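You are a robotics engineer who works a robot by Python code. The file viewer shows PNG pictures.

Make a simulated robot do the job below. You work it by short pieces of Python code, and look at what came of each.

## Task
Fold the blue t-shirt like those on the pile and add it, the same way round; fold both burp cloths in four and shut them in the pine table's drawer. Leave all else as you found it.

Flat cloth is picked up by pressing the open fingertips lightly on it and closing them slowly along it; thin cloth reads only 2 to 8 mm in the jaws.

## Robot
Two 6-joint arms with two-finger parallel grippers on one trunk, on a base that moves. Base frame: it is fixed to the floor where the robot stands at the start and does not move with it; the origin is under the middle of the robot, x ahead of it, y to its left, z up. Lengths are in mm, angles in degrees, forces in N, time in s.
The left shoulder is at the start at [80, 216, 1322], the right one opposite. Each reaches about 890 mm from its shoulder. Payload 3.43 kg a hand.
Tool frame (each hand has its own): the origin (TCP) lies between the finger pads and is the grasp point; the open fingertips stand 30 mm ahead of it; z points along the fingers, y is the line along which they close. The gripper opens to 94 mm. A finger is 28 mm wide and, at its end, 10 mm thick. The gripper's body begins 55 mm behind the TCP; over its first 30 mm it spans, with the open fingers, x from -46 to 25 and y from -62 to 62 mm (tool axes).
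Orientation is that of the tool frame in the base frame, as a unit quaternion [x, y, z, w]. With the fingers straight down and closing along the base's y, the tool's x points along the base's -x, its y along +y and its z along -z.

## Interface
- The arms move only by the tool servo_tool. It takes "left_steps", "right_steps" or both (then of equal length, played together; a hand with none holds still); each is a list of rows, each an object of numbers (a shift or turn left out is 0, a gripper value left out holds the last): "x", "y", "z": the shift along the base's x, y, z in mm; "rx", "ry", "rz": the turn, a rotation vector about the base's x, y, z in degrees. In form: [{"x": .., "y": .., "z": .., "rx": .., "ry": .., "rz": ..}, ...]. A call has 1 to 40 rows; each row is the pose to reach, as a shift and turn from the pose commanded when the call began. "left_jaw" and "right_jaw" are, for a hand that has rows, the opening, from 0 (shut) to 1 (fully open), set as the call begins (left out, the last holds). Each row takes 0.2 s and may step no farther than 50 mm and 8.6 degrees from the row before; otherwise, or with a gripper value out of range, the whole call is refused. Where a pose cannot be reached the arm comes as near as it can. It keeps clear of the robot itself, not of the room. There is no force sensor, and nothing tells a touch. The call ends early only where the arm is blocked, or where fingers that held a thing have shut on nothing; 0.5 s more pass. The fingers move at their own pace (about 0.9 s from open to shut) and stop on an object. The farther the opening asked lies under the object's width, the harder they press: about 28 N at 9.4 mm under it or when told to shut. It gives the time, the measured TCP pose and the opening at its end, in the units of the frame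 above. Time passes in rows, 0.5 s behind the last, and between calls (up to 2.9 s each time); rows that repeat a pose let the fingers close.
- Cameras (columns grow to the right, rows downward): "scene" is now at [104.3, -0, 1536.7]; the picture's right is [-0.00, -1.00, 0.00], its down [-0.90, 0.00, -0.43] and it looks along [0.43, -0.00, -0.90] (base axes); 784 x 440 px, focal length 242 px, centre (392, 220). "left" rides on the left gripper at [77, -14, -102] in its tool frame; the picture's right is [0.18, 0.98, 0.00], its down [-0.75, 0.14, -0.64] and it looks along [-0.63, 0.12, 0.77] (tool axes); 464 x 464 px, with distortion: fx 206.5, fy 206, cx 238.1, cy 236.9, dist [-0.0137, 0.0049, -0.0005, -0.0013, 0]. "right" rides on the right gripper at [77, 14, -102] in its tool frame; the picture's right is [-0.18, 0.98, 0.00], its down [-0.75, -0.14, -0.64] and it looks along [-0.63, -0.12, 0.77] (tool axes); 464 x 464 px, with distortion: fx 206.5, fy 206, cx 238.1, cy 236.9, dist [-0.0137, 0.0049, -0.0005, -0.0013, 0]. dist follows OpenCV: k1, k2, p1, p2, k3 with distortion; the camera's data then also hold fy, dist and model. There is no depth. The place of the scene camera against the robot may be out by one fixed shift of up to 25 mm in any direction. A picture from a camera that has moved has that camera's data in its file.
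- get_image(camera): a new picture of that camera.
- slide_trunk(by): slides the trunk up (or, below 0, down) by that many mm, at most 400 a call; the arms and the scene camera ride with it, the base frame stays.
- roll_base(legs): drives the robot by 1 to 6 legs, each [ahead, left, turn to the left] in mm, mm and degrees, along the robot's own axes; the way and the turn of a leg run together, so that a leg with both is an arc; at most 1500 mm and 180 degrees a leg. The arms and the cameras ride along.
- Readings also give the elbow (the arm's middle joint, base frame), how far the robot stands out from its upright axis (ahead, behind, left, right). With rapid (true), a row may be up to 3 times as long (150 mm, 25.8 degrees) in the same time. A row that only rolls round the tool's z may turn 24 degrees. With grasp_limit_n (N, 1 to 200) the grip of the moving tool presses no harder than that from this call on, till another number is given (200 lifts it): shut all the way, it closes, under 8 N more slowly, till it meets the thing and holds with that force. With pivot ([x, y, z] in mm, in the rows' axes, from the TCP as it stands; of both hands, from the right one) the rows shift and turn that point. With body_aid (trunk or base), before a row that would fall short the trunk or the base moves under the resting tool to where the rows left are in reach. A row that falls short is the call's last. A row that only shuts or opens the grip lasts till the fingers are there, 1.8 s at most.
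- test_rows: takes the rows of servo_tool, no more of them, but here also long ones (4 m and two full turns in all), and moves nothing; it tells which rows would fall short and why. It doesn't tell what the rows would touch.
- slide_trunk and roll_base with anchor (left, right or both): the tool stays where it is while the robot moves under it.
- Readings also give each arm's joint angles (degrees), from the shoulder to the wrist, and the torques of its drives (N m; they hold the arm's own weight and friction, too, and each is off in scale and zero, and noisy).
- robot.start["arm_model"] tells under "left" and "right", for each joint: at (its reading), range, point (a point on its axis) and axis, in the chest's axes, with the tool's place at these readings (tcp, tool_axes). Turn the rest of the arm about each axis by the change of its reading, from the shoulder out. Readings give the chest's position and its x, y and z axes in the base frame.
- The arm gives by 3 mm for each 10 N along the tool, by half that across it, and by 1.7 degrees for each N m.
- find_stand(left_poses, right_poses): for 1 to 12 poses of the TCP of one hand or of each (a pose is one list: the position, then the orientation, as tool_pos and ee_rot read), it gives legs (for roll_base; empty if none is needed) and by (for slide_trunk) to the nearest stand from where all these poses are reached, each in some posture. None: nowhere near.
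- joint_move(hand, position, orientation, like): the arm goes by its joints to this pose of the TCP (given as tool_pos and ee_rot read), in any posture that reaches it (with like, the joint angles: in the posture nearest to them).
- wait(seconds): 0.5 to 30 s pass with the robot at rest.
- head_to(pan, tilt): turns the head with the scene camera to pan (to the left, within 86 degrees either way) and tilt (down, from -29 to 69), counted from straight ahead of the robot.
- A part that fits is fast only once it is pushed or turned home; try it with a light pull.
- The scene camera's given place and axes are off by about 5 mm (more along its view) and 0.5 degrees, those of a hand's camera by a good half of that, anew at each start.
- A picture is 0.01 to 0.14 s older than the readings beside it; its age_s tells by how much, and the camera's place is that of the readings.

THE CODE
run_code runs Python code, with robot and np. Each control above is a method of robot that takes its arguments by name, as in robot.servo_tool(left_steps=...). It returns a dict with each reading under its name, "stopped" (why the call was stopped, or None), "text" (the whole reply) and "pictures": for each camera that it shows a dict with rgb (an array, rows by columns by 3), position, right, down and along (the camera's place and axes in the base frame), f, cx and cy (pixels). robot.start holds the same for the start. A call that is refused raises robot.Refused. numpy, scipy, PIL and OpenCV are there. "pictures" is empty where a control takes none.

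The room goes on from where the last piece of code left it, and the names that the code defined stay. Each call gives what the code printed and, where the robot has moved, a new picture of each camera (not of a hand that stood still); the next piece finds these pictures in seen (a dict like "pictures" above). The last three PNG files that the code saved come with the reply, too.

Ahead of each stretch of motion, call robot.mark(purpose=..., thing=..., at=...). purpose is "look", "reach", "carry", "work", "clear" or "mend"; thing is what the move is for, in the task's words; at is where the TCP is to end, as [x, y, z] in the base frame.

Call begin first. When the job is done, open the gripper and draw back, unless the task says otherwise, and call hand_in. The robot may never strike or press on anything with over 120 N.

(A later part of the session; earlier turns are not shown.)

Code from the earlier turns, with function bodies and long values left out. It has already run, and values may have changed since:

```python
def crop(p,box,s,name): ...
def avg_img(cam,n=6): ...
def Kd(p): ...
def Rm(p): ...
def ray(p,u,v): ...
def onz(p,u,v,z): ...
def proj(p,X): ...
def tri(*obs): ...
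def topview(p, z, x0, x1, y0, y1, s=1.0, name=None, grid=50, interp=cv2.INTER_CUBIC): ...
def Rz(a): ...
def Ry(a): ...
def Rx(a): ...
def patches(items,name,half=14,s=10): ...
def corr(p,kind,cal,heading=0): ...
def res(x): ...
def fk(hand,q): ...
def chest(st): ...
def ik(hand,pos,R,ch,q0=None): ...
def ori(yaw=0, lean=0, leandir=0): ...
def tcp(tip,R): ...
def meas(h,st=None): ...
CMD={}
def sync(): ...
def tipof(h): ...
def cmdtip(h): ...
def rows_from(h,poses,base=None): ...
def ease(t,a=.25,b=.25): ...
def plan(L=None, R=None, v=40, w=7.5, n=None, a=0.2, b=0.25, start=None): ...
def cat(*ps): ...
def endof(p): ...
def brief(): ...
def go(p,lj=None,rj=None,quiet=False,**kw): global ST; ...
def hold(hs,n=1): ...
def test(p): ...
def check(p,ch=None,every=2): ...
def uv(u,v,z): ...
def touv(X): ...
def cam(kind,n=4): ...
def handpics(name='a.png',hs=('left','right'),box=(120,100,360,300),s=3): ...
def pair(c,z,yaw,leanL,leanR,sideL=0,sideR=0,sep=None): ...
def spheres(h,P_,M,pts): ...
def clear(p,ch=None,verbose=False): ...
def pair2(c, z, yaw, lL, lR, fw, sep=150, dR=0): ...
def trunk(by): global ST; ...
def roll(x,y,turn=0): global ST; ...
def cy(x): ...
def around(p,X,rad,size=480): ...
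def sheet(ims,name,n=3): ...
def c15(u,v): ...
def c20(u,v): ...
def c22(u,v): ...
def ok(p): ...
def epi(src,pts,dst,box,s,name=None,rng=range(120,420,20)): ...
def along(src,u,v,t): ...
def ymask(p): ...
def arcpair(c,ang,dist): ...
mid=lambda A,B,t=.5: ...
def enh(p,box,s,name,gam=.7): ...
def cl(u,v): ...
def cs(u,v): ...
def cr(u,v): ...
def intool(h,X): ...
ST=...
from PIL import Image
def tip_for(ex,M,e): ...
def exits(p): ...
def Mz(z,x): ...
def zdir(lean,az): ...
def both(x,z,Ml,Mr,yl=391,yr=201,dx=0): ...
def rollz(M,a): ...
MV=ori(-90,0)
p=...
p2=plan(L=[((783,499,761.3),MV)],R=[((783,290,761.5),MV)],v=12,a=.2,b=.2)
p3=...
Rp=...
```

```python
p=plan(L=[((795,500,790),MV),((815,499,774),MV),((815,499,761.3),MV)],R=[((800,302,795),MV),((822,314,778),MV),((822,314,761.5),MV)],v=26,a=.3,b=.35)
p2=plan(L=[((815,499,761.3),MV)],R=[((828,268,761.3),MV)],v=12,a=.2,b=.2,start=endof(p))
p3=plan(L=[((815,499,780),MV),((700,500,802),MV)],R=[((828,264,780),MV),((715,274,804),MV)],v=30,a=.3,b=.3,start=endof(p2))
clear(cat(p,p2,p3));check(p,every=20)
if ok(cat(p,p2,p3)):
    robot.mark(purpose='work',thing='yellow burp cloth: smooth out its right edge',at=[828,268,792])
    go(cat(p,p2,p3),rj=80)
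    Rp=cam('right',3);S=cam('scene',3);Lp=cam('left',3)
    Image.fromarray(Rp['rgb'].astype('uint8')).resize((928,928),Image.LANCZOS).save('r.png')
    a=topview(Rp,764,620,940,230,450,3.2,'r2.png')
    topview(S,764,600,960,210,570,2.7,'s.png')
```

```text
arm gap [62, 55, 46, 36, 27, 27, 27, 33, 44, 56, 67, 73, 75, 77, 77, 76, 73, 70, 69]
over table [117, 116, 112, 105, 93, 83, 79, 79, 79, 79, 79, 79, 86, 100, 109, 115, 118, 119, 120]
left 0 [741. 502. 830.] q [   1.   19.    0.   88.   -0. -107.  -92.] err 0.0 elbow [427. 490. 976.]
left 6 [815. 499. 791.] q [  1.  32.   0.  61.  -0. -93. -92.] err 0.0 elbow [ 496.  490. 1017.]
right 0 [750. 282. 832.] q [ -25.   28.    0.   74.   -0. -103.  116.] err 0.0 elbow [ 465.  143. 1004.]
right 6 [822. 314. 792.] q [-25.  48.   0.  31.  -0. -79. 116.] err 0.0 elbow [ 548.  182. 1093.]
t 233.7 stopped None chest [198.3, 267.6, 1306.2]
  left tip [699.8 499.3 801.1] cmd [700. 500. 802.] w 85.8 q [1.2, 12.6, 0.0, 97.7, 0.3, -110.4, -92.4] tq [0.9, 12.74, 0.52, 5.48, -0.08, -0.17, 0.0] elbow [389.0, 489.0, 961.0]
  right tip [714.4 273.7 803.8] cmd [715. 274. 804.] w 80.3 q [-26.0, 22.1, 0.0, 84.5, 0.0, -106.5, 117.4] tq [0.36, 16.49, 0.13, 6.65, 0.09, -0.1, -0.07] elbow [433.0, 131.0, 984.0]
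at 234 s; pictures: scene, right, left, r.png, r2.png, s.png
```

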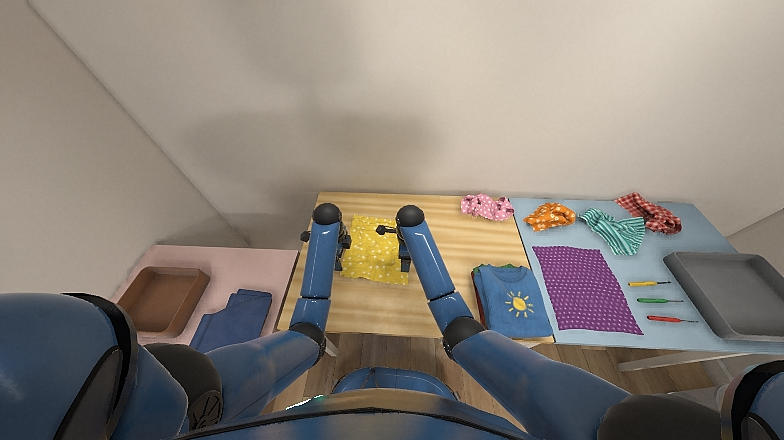

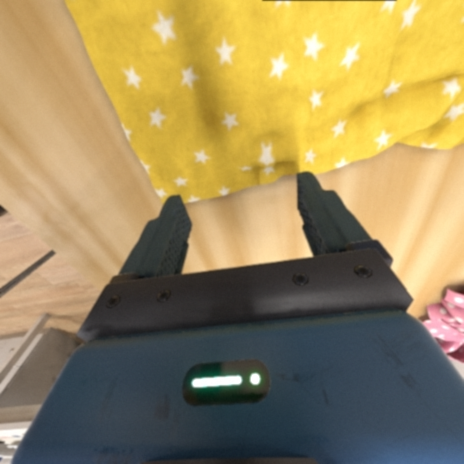

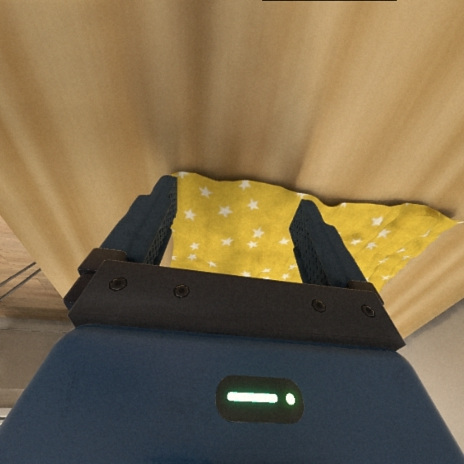

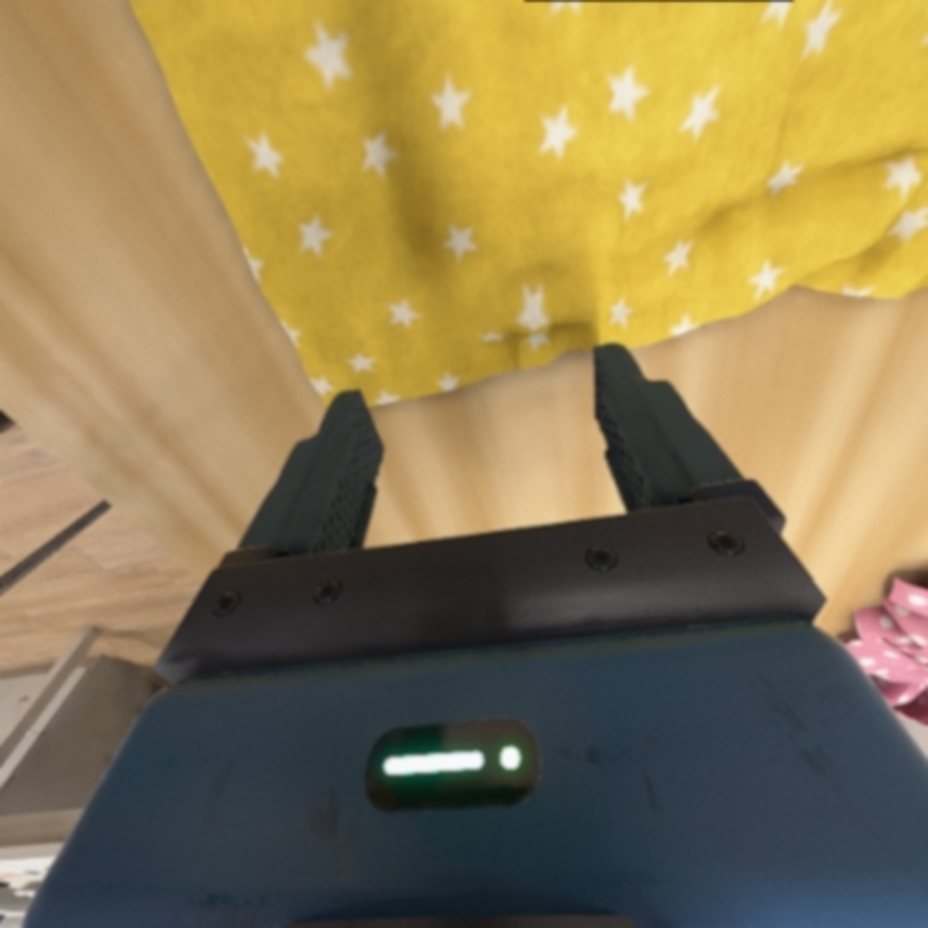

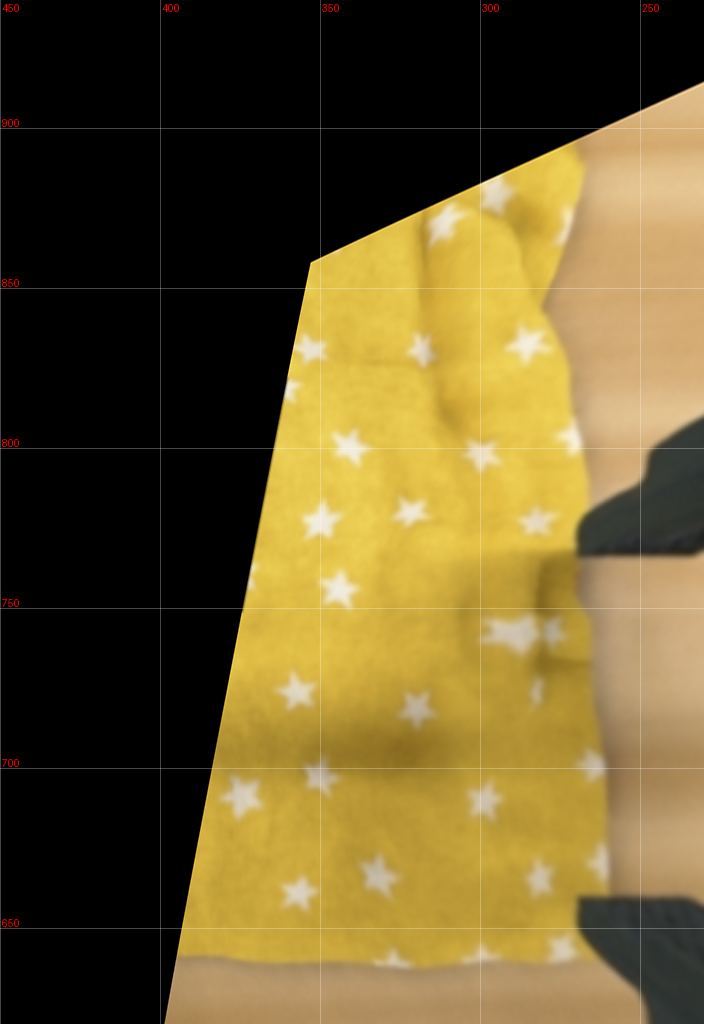

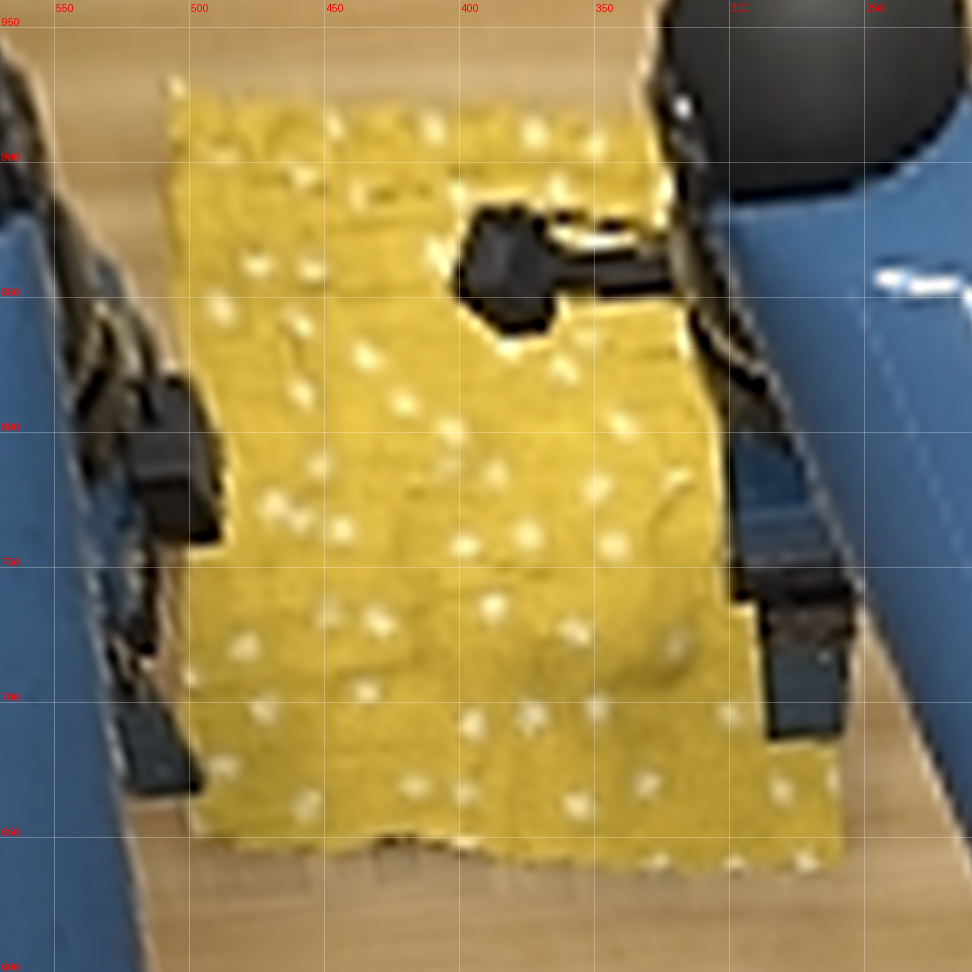

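```python
print(onz(Lp,178,172.5,765),onz(Lp,176,200,765),onz(Rp,161,198,764),onz(Rp,150,175,764))
MP=ori(-90,2.5,0)
gL=np.array([657,486,760.2]);gR=np.array([647,273,760.0])
p=plan(L=[(gL+[6,2,22],MP),(gL,MP)],R=[(gR+[8,0,22],MP),(gR,MP)],v=20,a=.3,b=.45)
print(len(p['left']))
if ok(p):
    robot.mark(purpose='reach',thing='near corners of the yellow burp cloth',at=[float(x) for x in p['right'][-1][0]])
    go(p,lj=42,rj=42)
    Rp=cam('right',2);Lp=cam('left',2)
    enh(Rp,(130,110,350,280),4,'r.png');enh(Lp,(130,110,350,280),4,'l.png')
```

```text
[648.7 494.5 765. ] [646.9 467.4 765. ] [641.4 268.8 764. ] [641.5 291.7 764. ]
8
t 235.9 stopped None chest [197.5, 267.4, 1306.3]
  left tip [656.7 485.7 761.1] cmd [657.  486.  760.2] w 41.3 q [-0.8, 3.3, 0.0, 102.2, 0.0, -103.3, -90.5] tq [0.12, 7.74, 0.55, 4.77, 0.13, -0.16, -0.03] elbow [332.0, 485.0, 947.0]
  right tip [646.4 272.7 760.9] cmd [647. 273. 760.] w 41.3 q [-30.7, 10.3, 0.0, 93.5, -1.3, -101.8, 121.4] tq [-0.28, 11.25, 0.08, 5.42, 0.1, -0.02, 0.0] elbow [367.0, 106.0, 956.0]
at 236 s; pictures: scene, right, left, r.png, l.png
```

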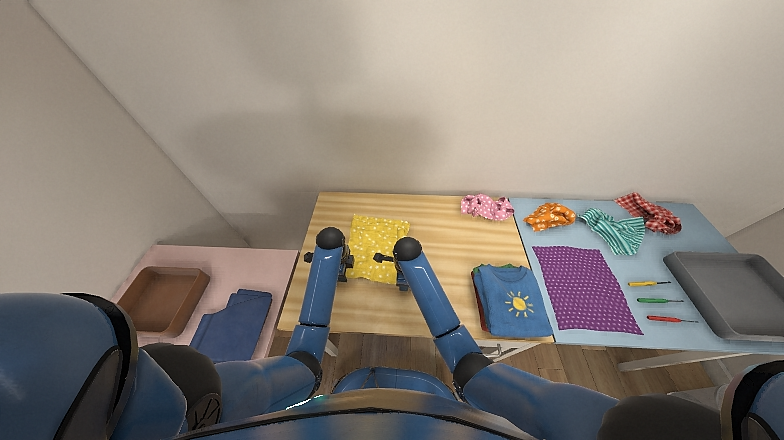

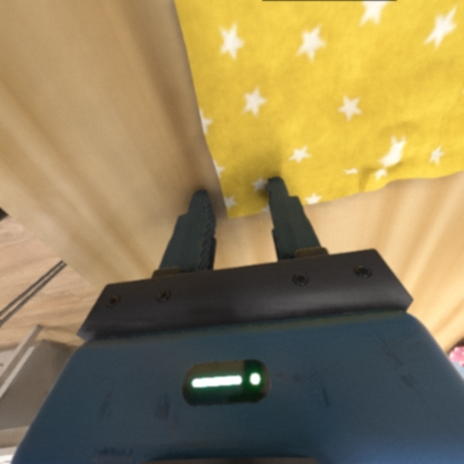

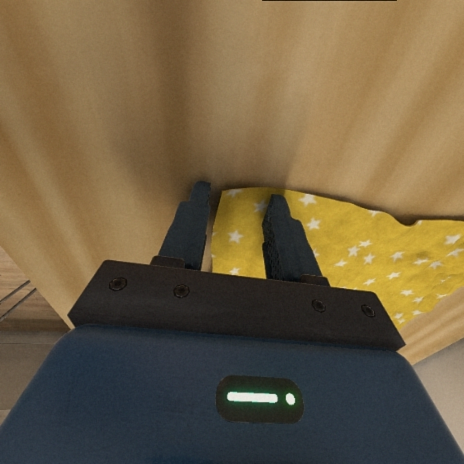

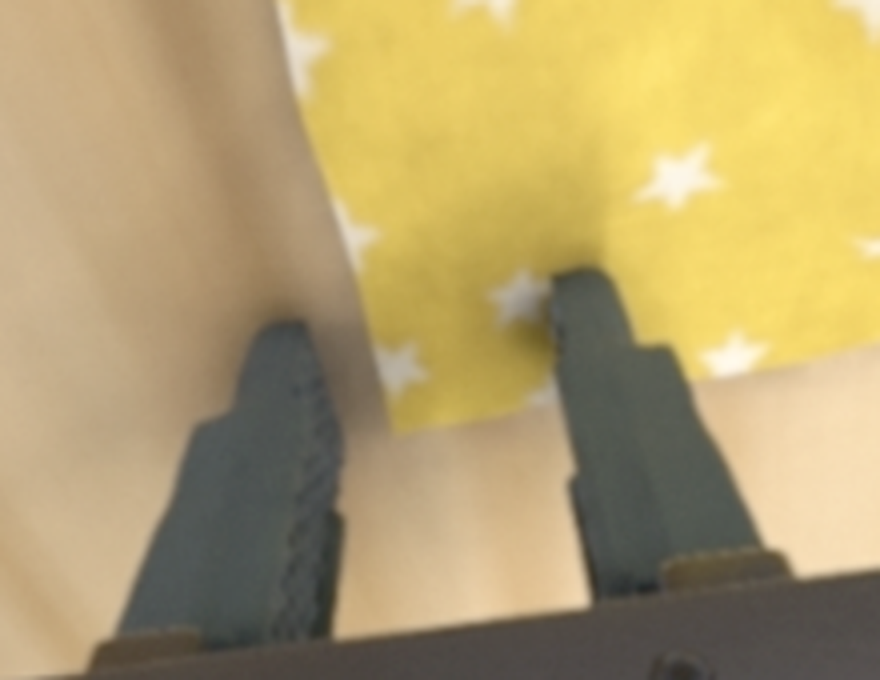

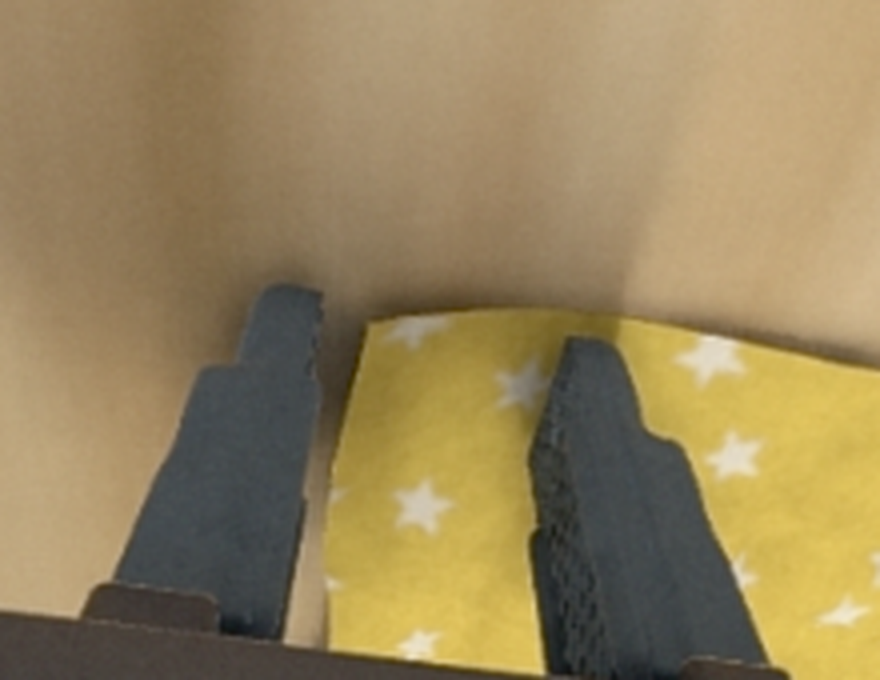

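```python
robot.mark(purpose='reach',thing='near corners of the yellow burp cloth',at=[float(x) for x in CMD['right'][0]])
go(hold(['left','right'],4),lj=0,rj=0,grasp_limit_n=25)
wl,wr=[ST[k] for k in ST if 'opening' in k][:2] if False else (None,None)
Rp=cam('right',2);Lp=cam('left',2)
enh(Rp,(130,110,350,280),4,'r.png');enh(Lp,(130,110,350,280),4,'l.png')
print([k for k in ST if k not in('pictures','text')])
```

```text
t 238.1 stopped None chest [197.3, 267.3, 1306.2]
  left tip [656.6 485.4 761.3] cmd [657.  486.  760.2] w 2.7 q [-0.8, 3.2, 0.0, 102.4, 0.1, -103.1, -90.4] tq [0.88, 6.67, 0.89, 4.25, 0.03, -0.32, 0.02] elbow [331.0, 485.0, 947.0]
  right tip [646.1 272.8 760.9] cmd [647. 273. 760.] w 2.3 q [-30.9, 10.1, 0.0, 93.7, -1.6, -101.6, 121.5] tq [-0.23, 10.85, 0.04, 5.79, 0.02, -0.05, -0.02] elbow [366.0, 106.0, 956.0]
['stopped', 'time_s', 'left_tool_pos', 'left_ee_rot', 'left_gripper_width', 'left_joint angles', 'left_joint torques', 'left_elbow', 'right_tool_pos', 'right_ee_rot', 'right_gripper_width', 'right_joint angles', 'right_joint torques', 'right_elbow', "left joints allow a turn about the tool's z of", "right joints allow a turn about the tool's z of", 'trunk travel left (down, up)', 'robot x, y, heading', 'stands out', 'chest position', 'chest axes', 'head pan, tilt']
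at 238 s; pictures: scene, right, left, r.png, l.png
```

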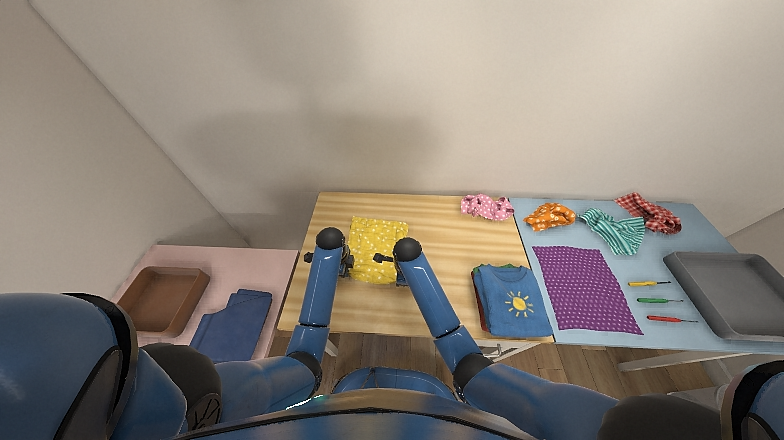

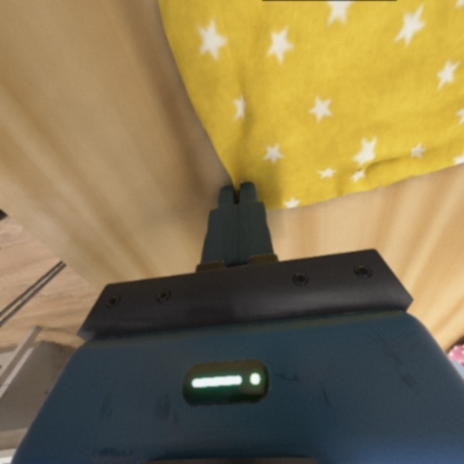

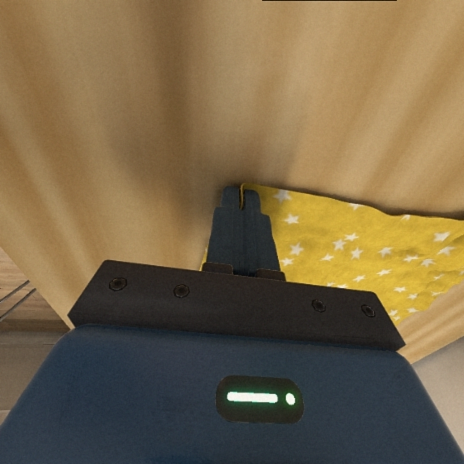

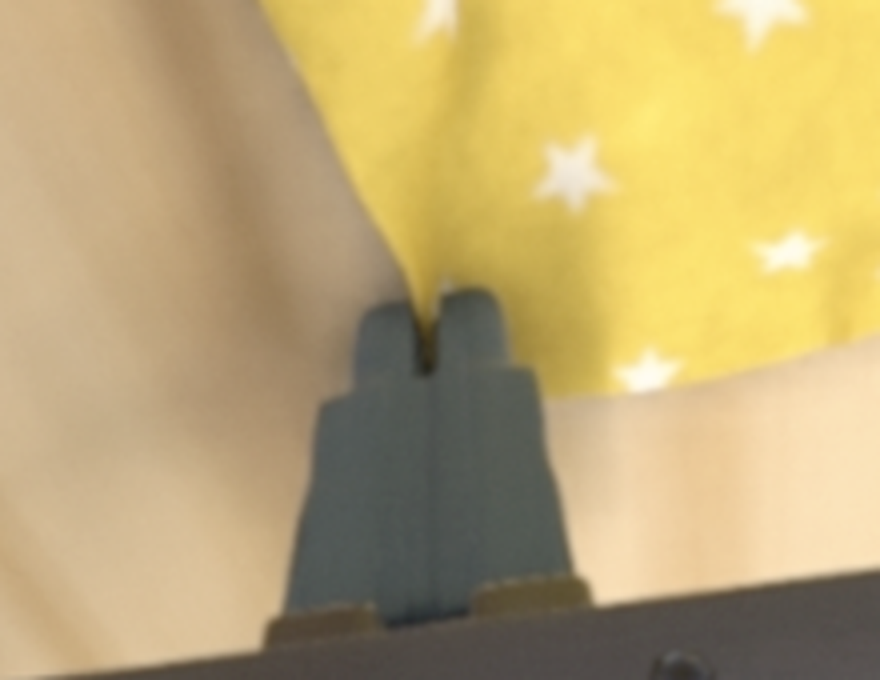

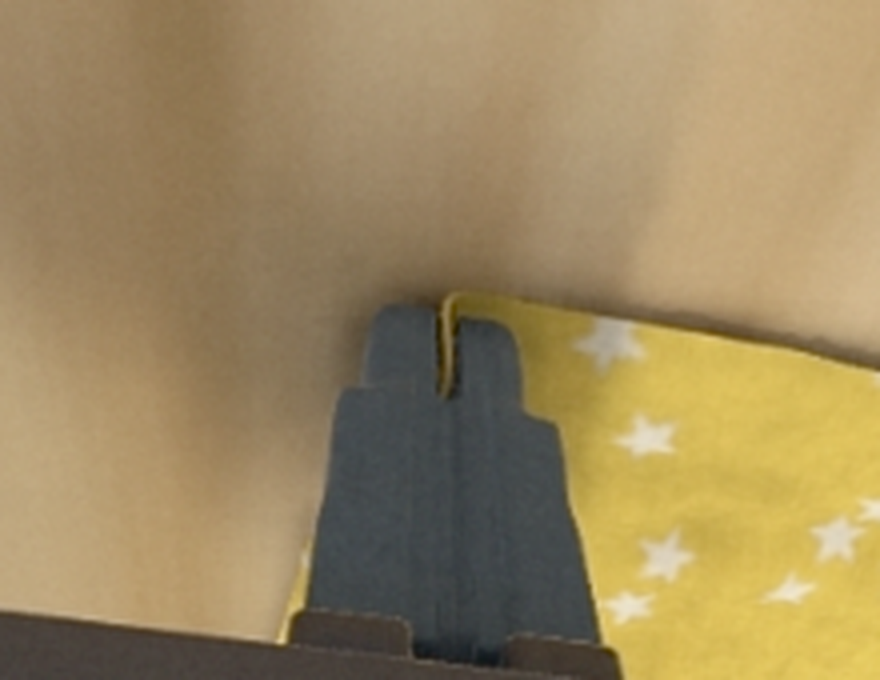

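```python
M1=ori(-90,8,0);M2=ori(-90,16,0)
p=plan(L=[((640,489,775),M1),((596,497,785),M1),((606,497,815),M2)],R=[((632,273,775),M1),((592,279,785),M1),((602,279,815),M2)],v=18,a=.25,b=.3)
check(p,every=4)
if ok(p):
    robot.mark(purpose='work',thing='yellow burp cloth: first fold',at=[float(x) for x in p['right'][-1][0]])
    go(p)
    Rp=cam('right',3);S=cam('scene',4);Lp=cam('left',3)
    topview(S,764,560,920,210,570,2.7,'s.png')
    Image.fromarray(Rp['rgb'].astype('uint8')).resize((928,928),Image.LANCZOS).save('r.png')
    Image.fromarray(Lp['rgb'].astype('uint8')).resize((928,928),Image.LANCZOS).save('l.png')
```

```text
left 0 [653. 486. 793.] q [  -1.    2.    0.  104.    0. -103.  -90.] err 0.0 elbow [325. 485. 946.]
left 4 [592. 497. 815.] q [   2.   -9.    0.  119.    0. -102.  -92.] err 0.0 elbow [253. 483. 943.]
left 7 [598. 497. 844.] q [  2. -12.   0. 126.   1. -98. -92.] err 0.0 elbow [237. 483. 944.]
right 0 [643. 273. 793.] q [ -31.    9.    0.   95.   -2. -101.  122.] err 0.0 elbow [362. 104. 955.]
right 4 [588. 279. 815.] q [ -38.    2.    0.  108.   -5. -103.  128.] err 0.0 elbow [318.  83. 945.]
right 7 [594. 279. 844.] q [ -40.   -0.    0.  114.  -11. -102.  128.] err 0.0 elbow [309.  78. 944.]
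t 240.2 stopped None chest [198.1, 267.4, 1306.2]
  left tip [605.3 496.6 814. ] cmd [606. 497. 815.] w 2.3 q [1.7, -11.6, 0.0, 125.8, 0.9, -98.7, -92.8] tq [1.18, 5.69, 0.65, 6.16, -0.04, 0.27, -0.01] elbow [238.0, 483.0, 944.0]
  right tip [601.6 278.7 814.7] cmd [602. 279. 815.] w 2.3 q [-40.4, -0.1, 0.0, 114.5, -10.6, -102.1, 128.1] tq [0.08, 9.37, 0.01, 6.76, -0.23, 0.13, -0.02] elbow [309.0, 77.0, 944.0]
at 240 s; pictures: scene, right, left, s.png, r.png, l.png
```

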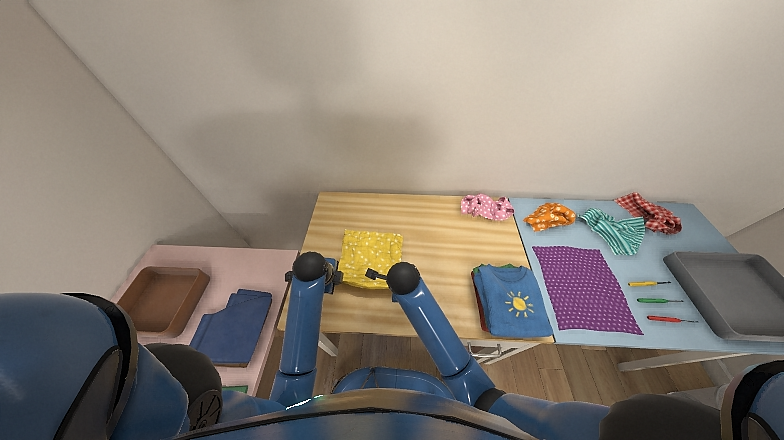

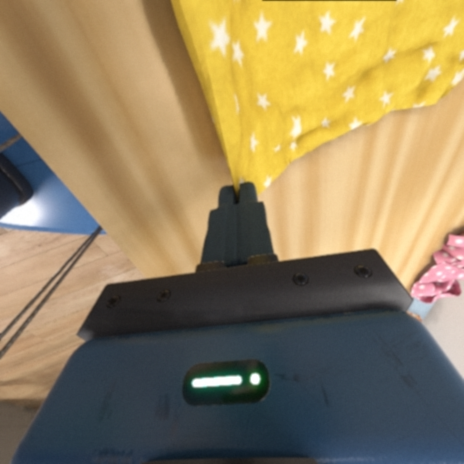

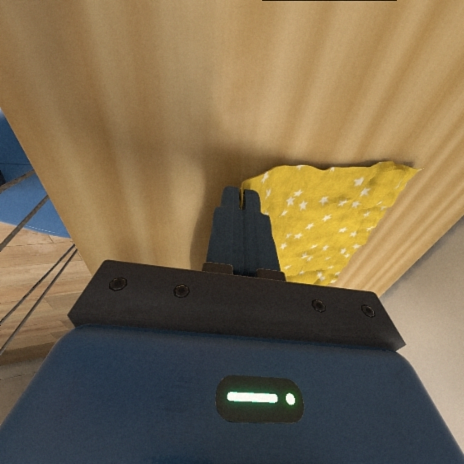

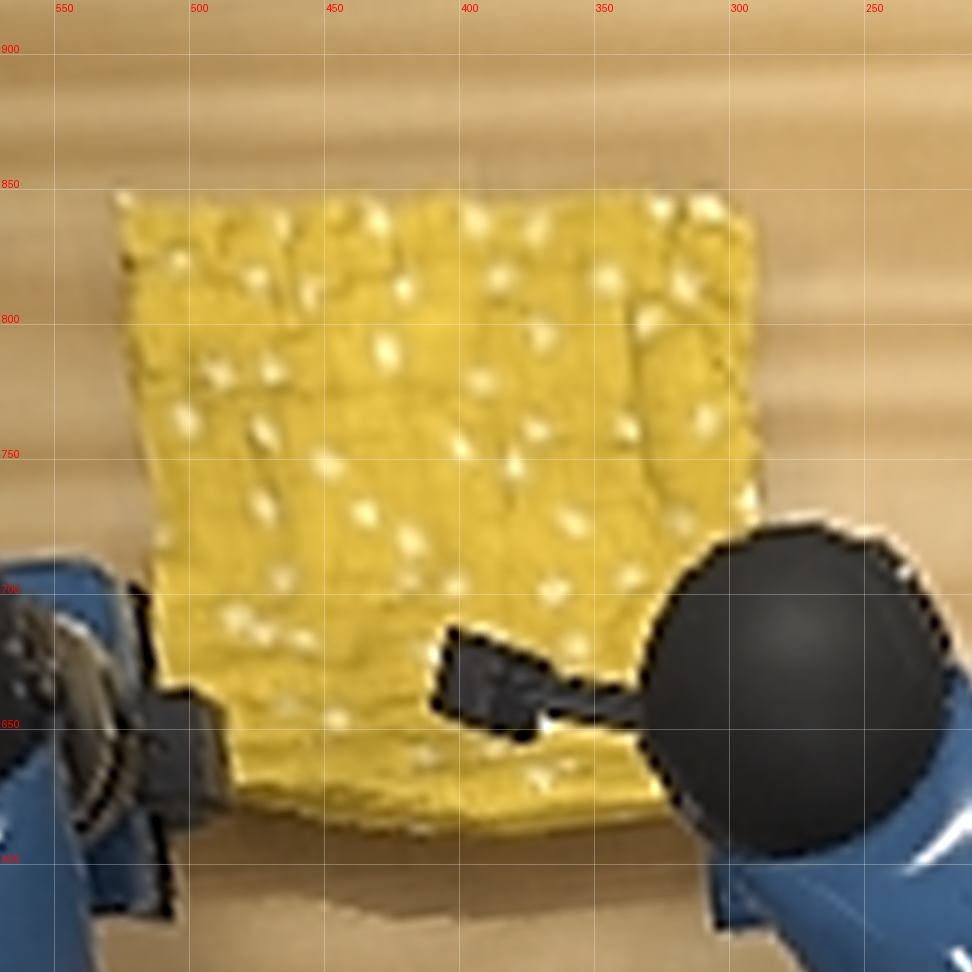

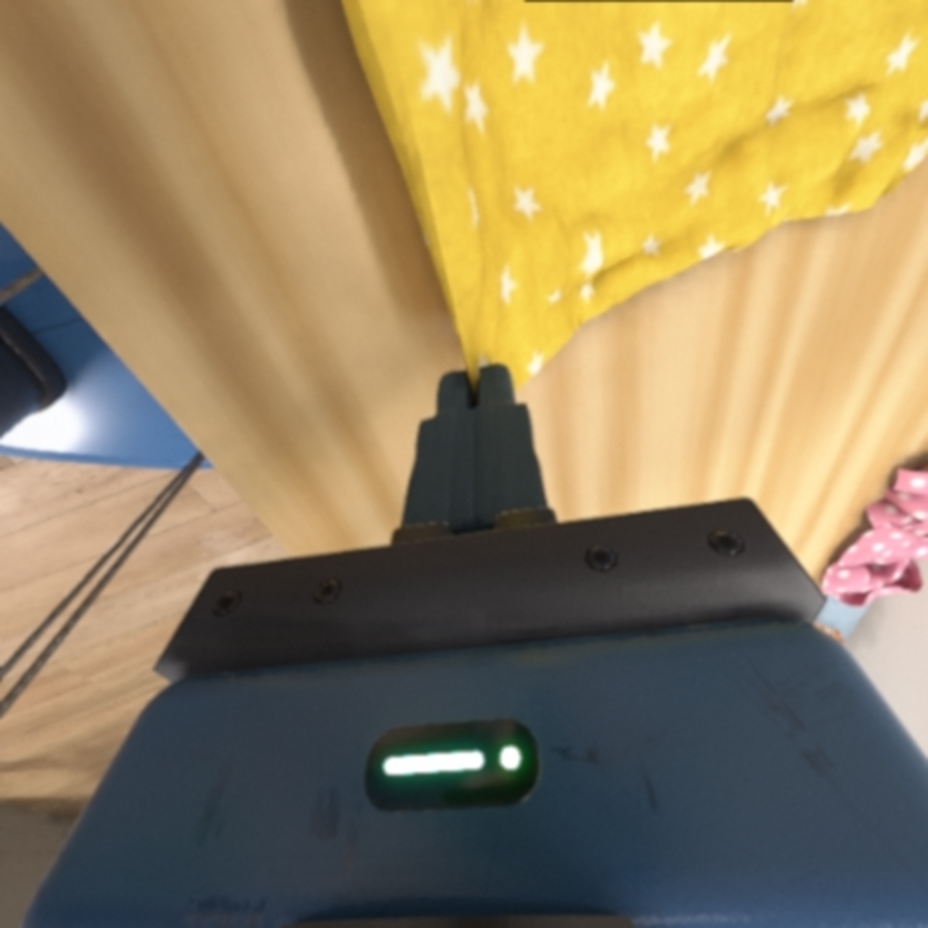

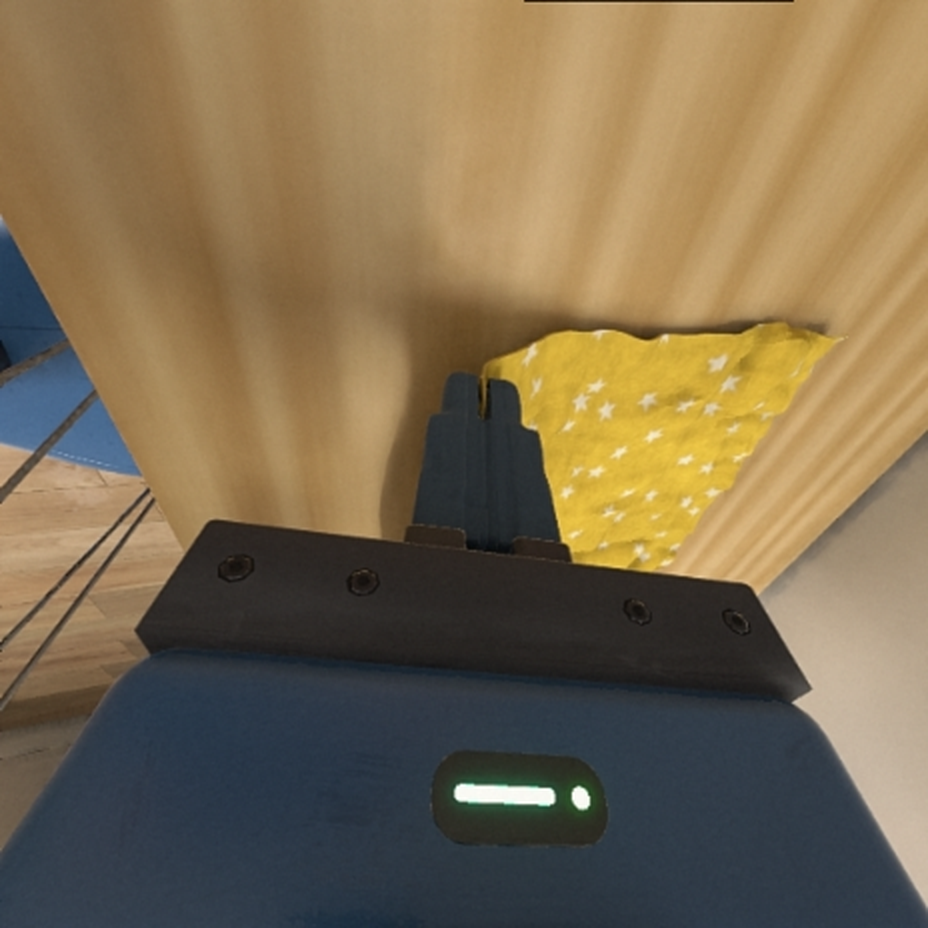

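```python
W=[(650,852,20,.25),(707,866,20,.55),(770,835,12,.85),(810,788,3,1),(818,771,0,1)]
p=plan(L=[((x+1,497+13*t,z),ori(-90,l,0)) for x,z,l,t in W],R=[((x-1,279+14*t,z),ori(-90,l,0)) for x,z,l,t in W],v=24,a=.2,b=.35)
check(p,every=4)
if ok(p):
    robot.mark(purpose='work',thing='yellow burp cloth: first fold',at=[float(x) for x in p['right'][-1][0]])
    go(p)
    Rp=cam('right',3);S=cam('scene',4);Lp=cam('left',3)
    topview(S,766,600,920,230,570,2.7,'s.png')
    Image.fromarray(Rp['rgb'].astype('uint8')).resize((928,928),Image.LANCZOS).save('r.png')
    Image.fromarray(Lp['rgb'].astype('uint8')).resize((928,928),Image.LANCZOS).save('l.png')
```

```text
left 0 [600. 497. 847.] q [  2. -11.   0. 126.   1. -99. -92.] err 0.0 elbow [239. 483. 944.]
left 4 [660. 502. 887.] q [   2.   -1.    0.  123.    1. -102.  -93.] err 0.0 elbow [302. 486. 943.]
left 8 [752. 507. 873.] q [   2.   15.    0.  101.    1. -102.  -93.] err 0.0 elbow [402. 491. 965.]
left 12 [810. 510. 818.] q [  2.  29.   0.  71.   0. -97. -93.] err 0.0 elbow [ 480.  494. 1006.]
left 15 [819. 510. 801.] q [  2.  33.   0.  61.   0. -94. -93.] err 0.0 elbow [ 500.  495. 1021.]
right 0 [596. 279. 847.] q [ -40.    0.    0.  114.  -11. -102.  128.] err 0.0 elbow [311.  79. 944.]
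right 4 [658. 284. 887.] q [ -36.    9.    0.  111.  -12. -103.  122.] err 0.0 elbow [354. 108. 953.]
right 8 [750. 290. 873.] q [ -28.   23.    0.   90.   -7. -100.  118.] err 0.0 elbow [433. 139. 986.]
right 12 [808. 293. 818.] q [-24.  37.   0.  56.  -1. -91. 115.] err 0.0 elbow [ 508.  158. 1041.]
right 15 [817. 293. 801.] q [-23.  43.   0.  43.  -0. -86. 114.] err 0.0 elbow [ 530.  165. 1065.]
t 243.8 stopped None chest [198.2, 267.6, 1306.2]
  left tip [818.6 509.4 770.2] cmd [819. 510. 771.] w 2.3 q [1.7, 32.6, 0.0, 61.4, 0.1, -94.1, -92.9] tq [0.65, 17.05, 0.37, 6.05, -0.03, -0.03, -0.01] elbow [500.0, 495.0, 1021.0]
  right tip [816.9 292.7 771. ] cmd [817. 293. 771.] w 2.3 q [-23.2, 42.6, 0.0, 43.5, -0.3, -86.3, 114.3] tq [-0.19, 20.63, 0.07, 6.92, -0.03, -0.16, 0.0] elbow [530.0, 165.0, 1065.0]
at 244 s; pictures: scene, right, left, s.png, r.png, l.png
```

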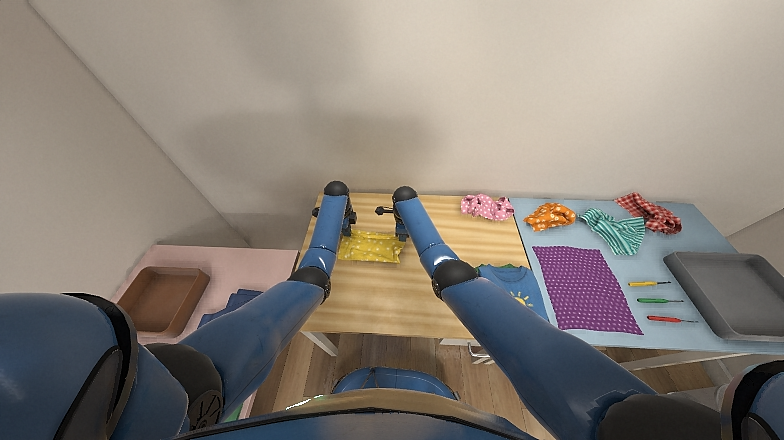

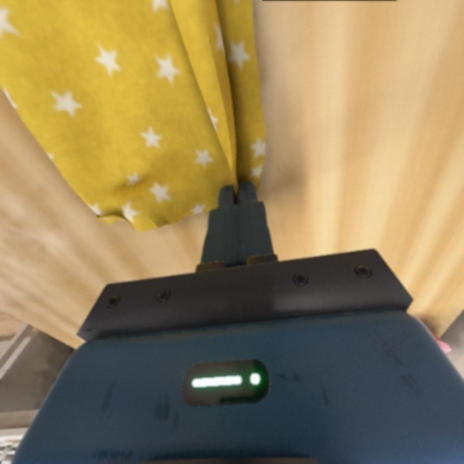

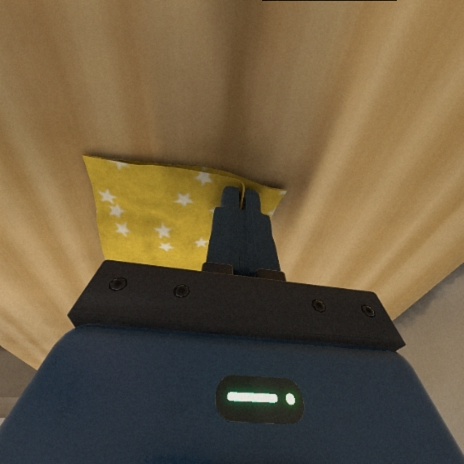

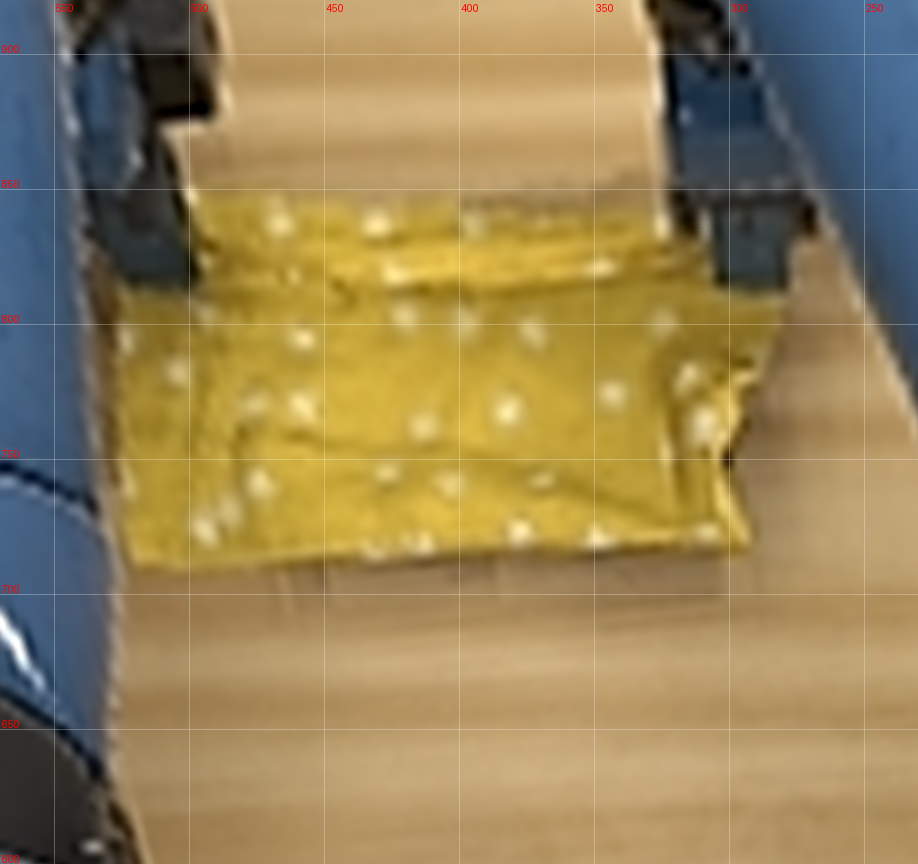

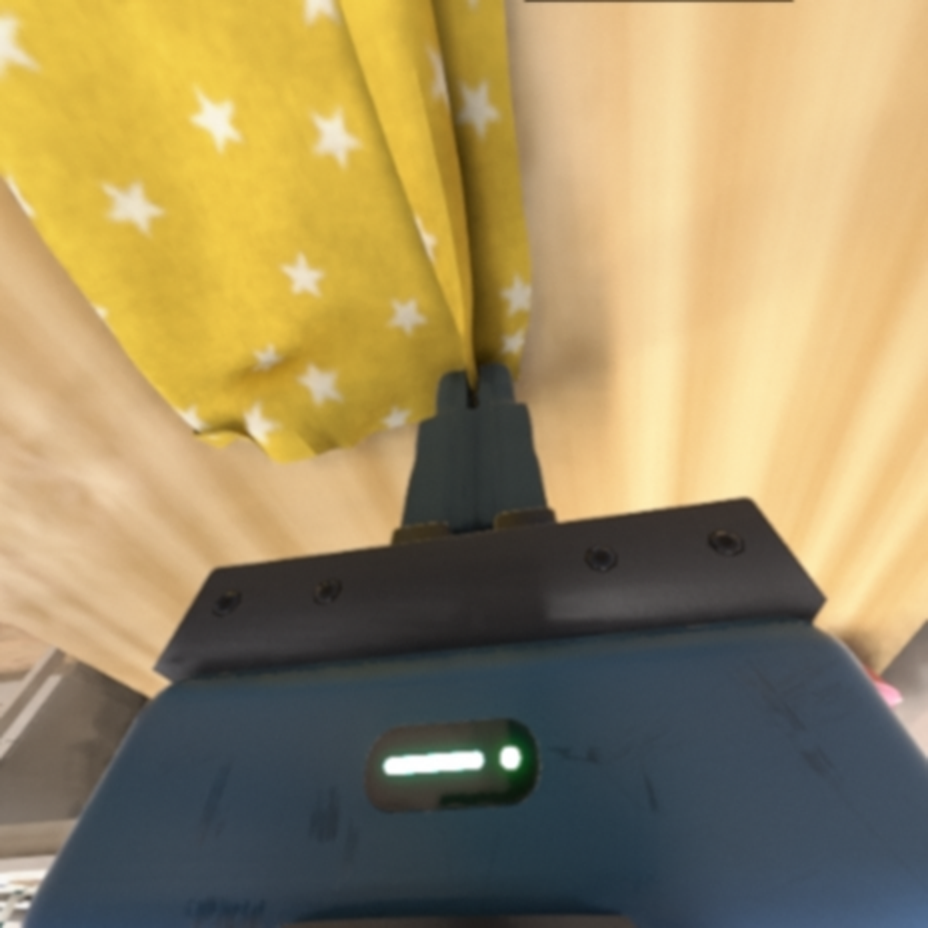

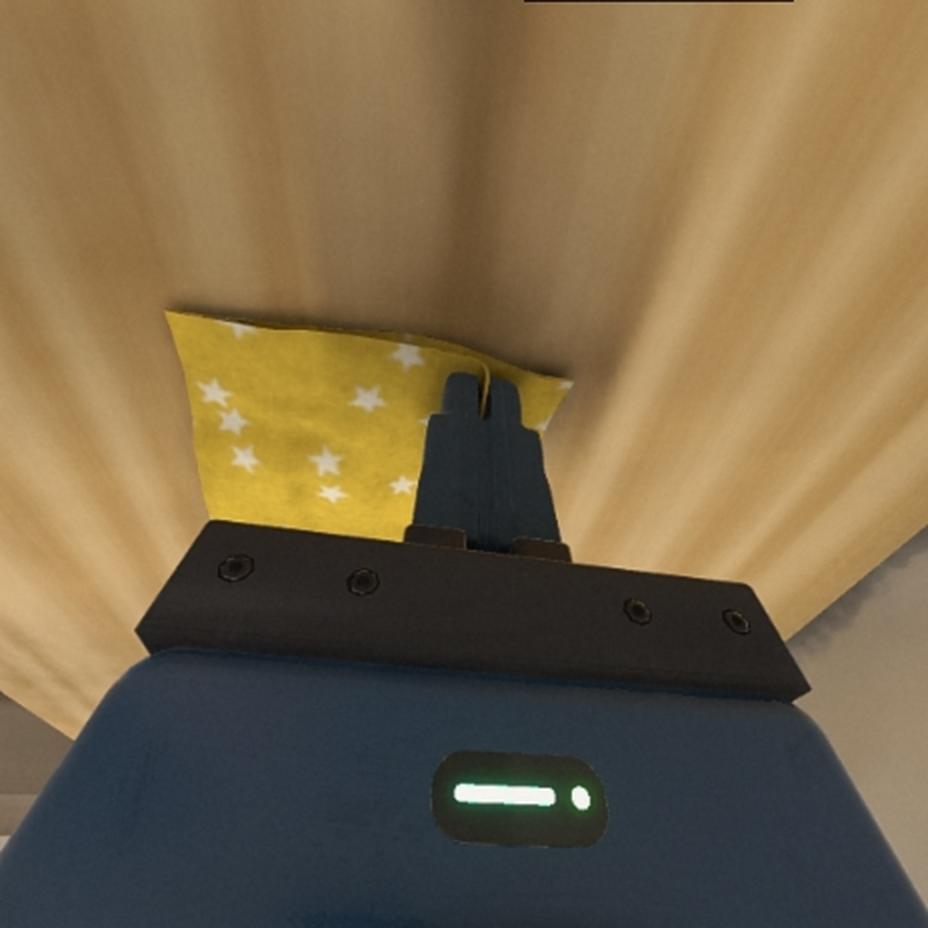

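```python
Mw=ori(-90,3,0)
p1=plan(L=[((850,510,769),MV)],R=[((845,293,769),Mw)],v=10,a=.25,b=.25)
ML10=ori(0,4,90); MR10=ori(-90,32,0)
p2=plan(L=[((854,508,790),MV),((830,450,825),mid(MV,ML10,.35)),((778,296,812),ML10)],R=[((848,288,792),ori(-90,8,0)),((865,210,835),ori(-90,20,0)),((895,85,860),MR10)],v=36,w=8,a=.2,b=.3,start=endof(p1))
clear(cat(p1,p2));check(cat(p1,p2),every=5)
if ok(cat(p1,p2)):
    robot.mark(purpose='clear',thing='yellow burp cloth',at=[float(x) for x in p1['right'][-1][0]])
    go(cat(hold(['left','right'],1),p1),lj=28,rj=28,quiet=True)
    robot.mark(purpose='reach',thing='right end of the yellow burp cloth (left hand), pink burp cloth (right hand)',at=[float(x) for x in p2['left'][-1][0]])
    go(p2,lj=46,rj=40)
    Rp=cam('right',3);S=cam('scene',4);Lp=cam('left',3)
    topview(Lp,766,660,900,230,570,3,'s.png')
    Image.fromarray(Rp['rgb'].astype('uint8')).resize((928,928),Image.LANCZOS).save('r.png')
    Image.fromarray(Lp['rgb'].astype('uint8')).resize((928,928),Image.LANCZOS).save('l.png')
```

```text
arm gap [57, 57, 57, 57, 57, 57, 60, 64, 70, 74, 75, 74, 74, 73, 72, 70, 67, 63, 60, 59, 58]
over table [88, 87, 86, 85, 84, 89, 102, 113, 122, 128, 131, 134, 137, 139, 138, 136, 133, 131, 128, 127, 126]
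left 0 [822. 510. 801.] q [  2.  33.   0.  60.  -0. -93. -93.] err 0.0 elbow [ 504.  495. 1023.]
left 5 [851. 510. 805.] q [  2.  40.   0.  49.  -0. -89. -92.] err 0.0 elbow [ 535.  496. 1052.]
left 10 [831. 453. 855.] q [  -5.   35.    0.   67.   -1. -101.  -57.] err 0.0 elbow [ 511.  469. 1030.]
left 15 [797. 355. 851.] q [ -16.   32.    0.   72.   -3. -104.   -6.] err 0.0 elbow [ 489.  427. 1018.]
left 20 [778. 294. 842.] q [ -23.   32.    0.   69.   -4. -103.   21.] err 0.0 elbow [ 483.  400. 1020.]
right 0 [820. 293. 801.] q [-23.  43.   0.  43.  -0. -85. 114.] err 0.0 elbow [ 532.  165. 1067.]
right 5 [844. 292. 805.] q [-23.  46.   0.  38.  -2. -80. 114.] err 0.0 elbow [ 543.  167. 1079.]
right 10 [854. 214. 862.] q [-17.  30.   0.  75.  -6. -86. 107.] err 0.0 elbow [ 485.  118. 1011.]
right 15 [871. 126. 883.] q [ -7.  25.   0.  84.  -4. -82.  98.] err 0.0 elbow [467.  81. 994.]
right 20 [879.  85. 885.] q [ -3.  23.   0.  86.  -2. -77.  94.] err 0.0 elbow [459.  65. 989.]
t 249.8 stopped None chest [198.0, 267.4, 1306.2]
  left tip [777.3 295.3 811.1] cmd [778. 296. 812.] w 45.6 q [-23.1, 32.2, 0.0, 69.1, -3.7, -102.8, 21.2] tq [0.4, 17.38, 0.18, 6.1, -0.1, -0.19, 0.01] elbow [482.0, 400.0, 1020.0]
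  right tip [894.4  84.7 859.7] cmd [895.  85. 860.] w 40.6 q [-2.7, 23.6, 0.0, 85.9, -1.9, -78.0, 93.4] tq [-0.11, 17.5, -0.01, 7.19, -0.06, 0.6, 0.02] elbow [460.0, 65.0, 989.0]
at 250 s; pictures: scene, right, left, s.png, r.png, l.png
```

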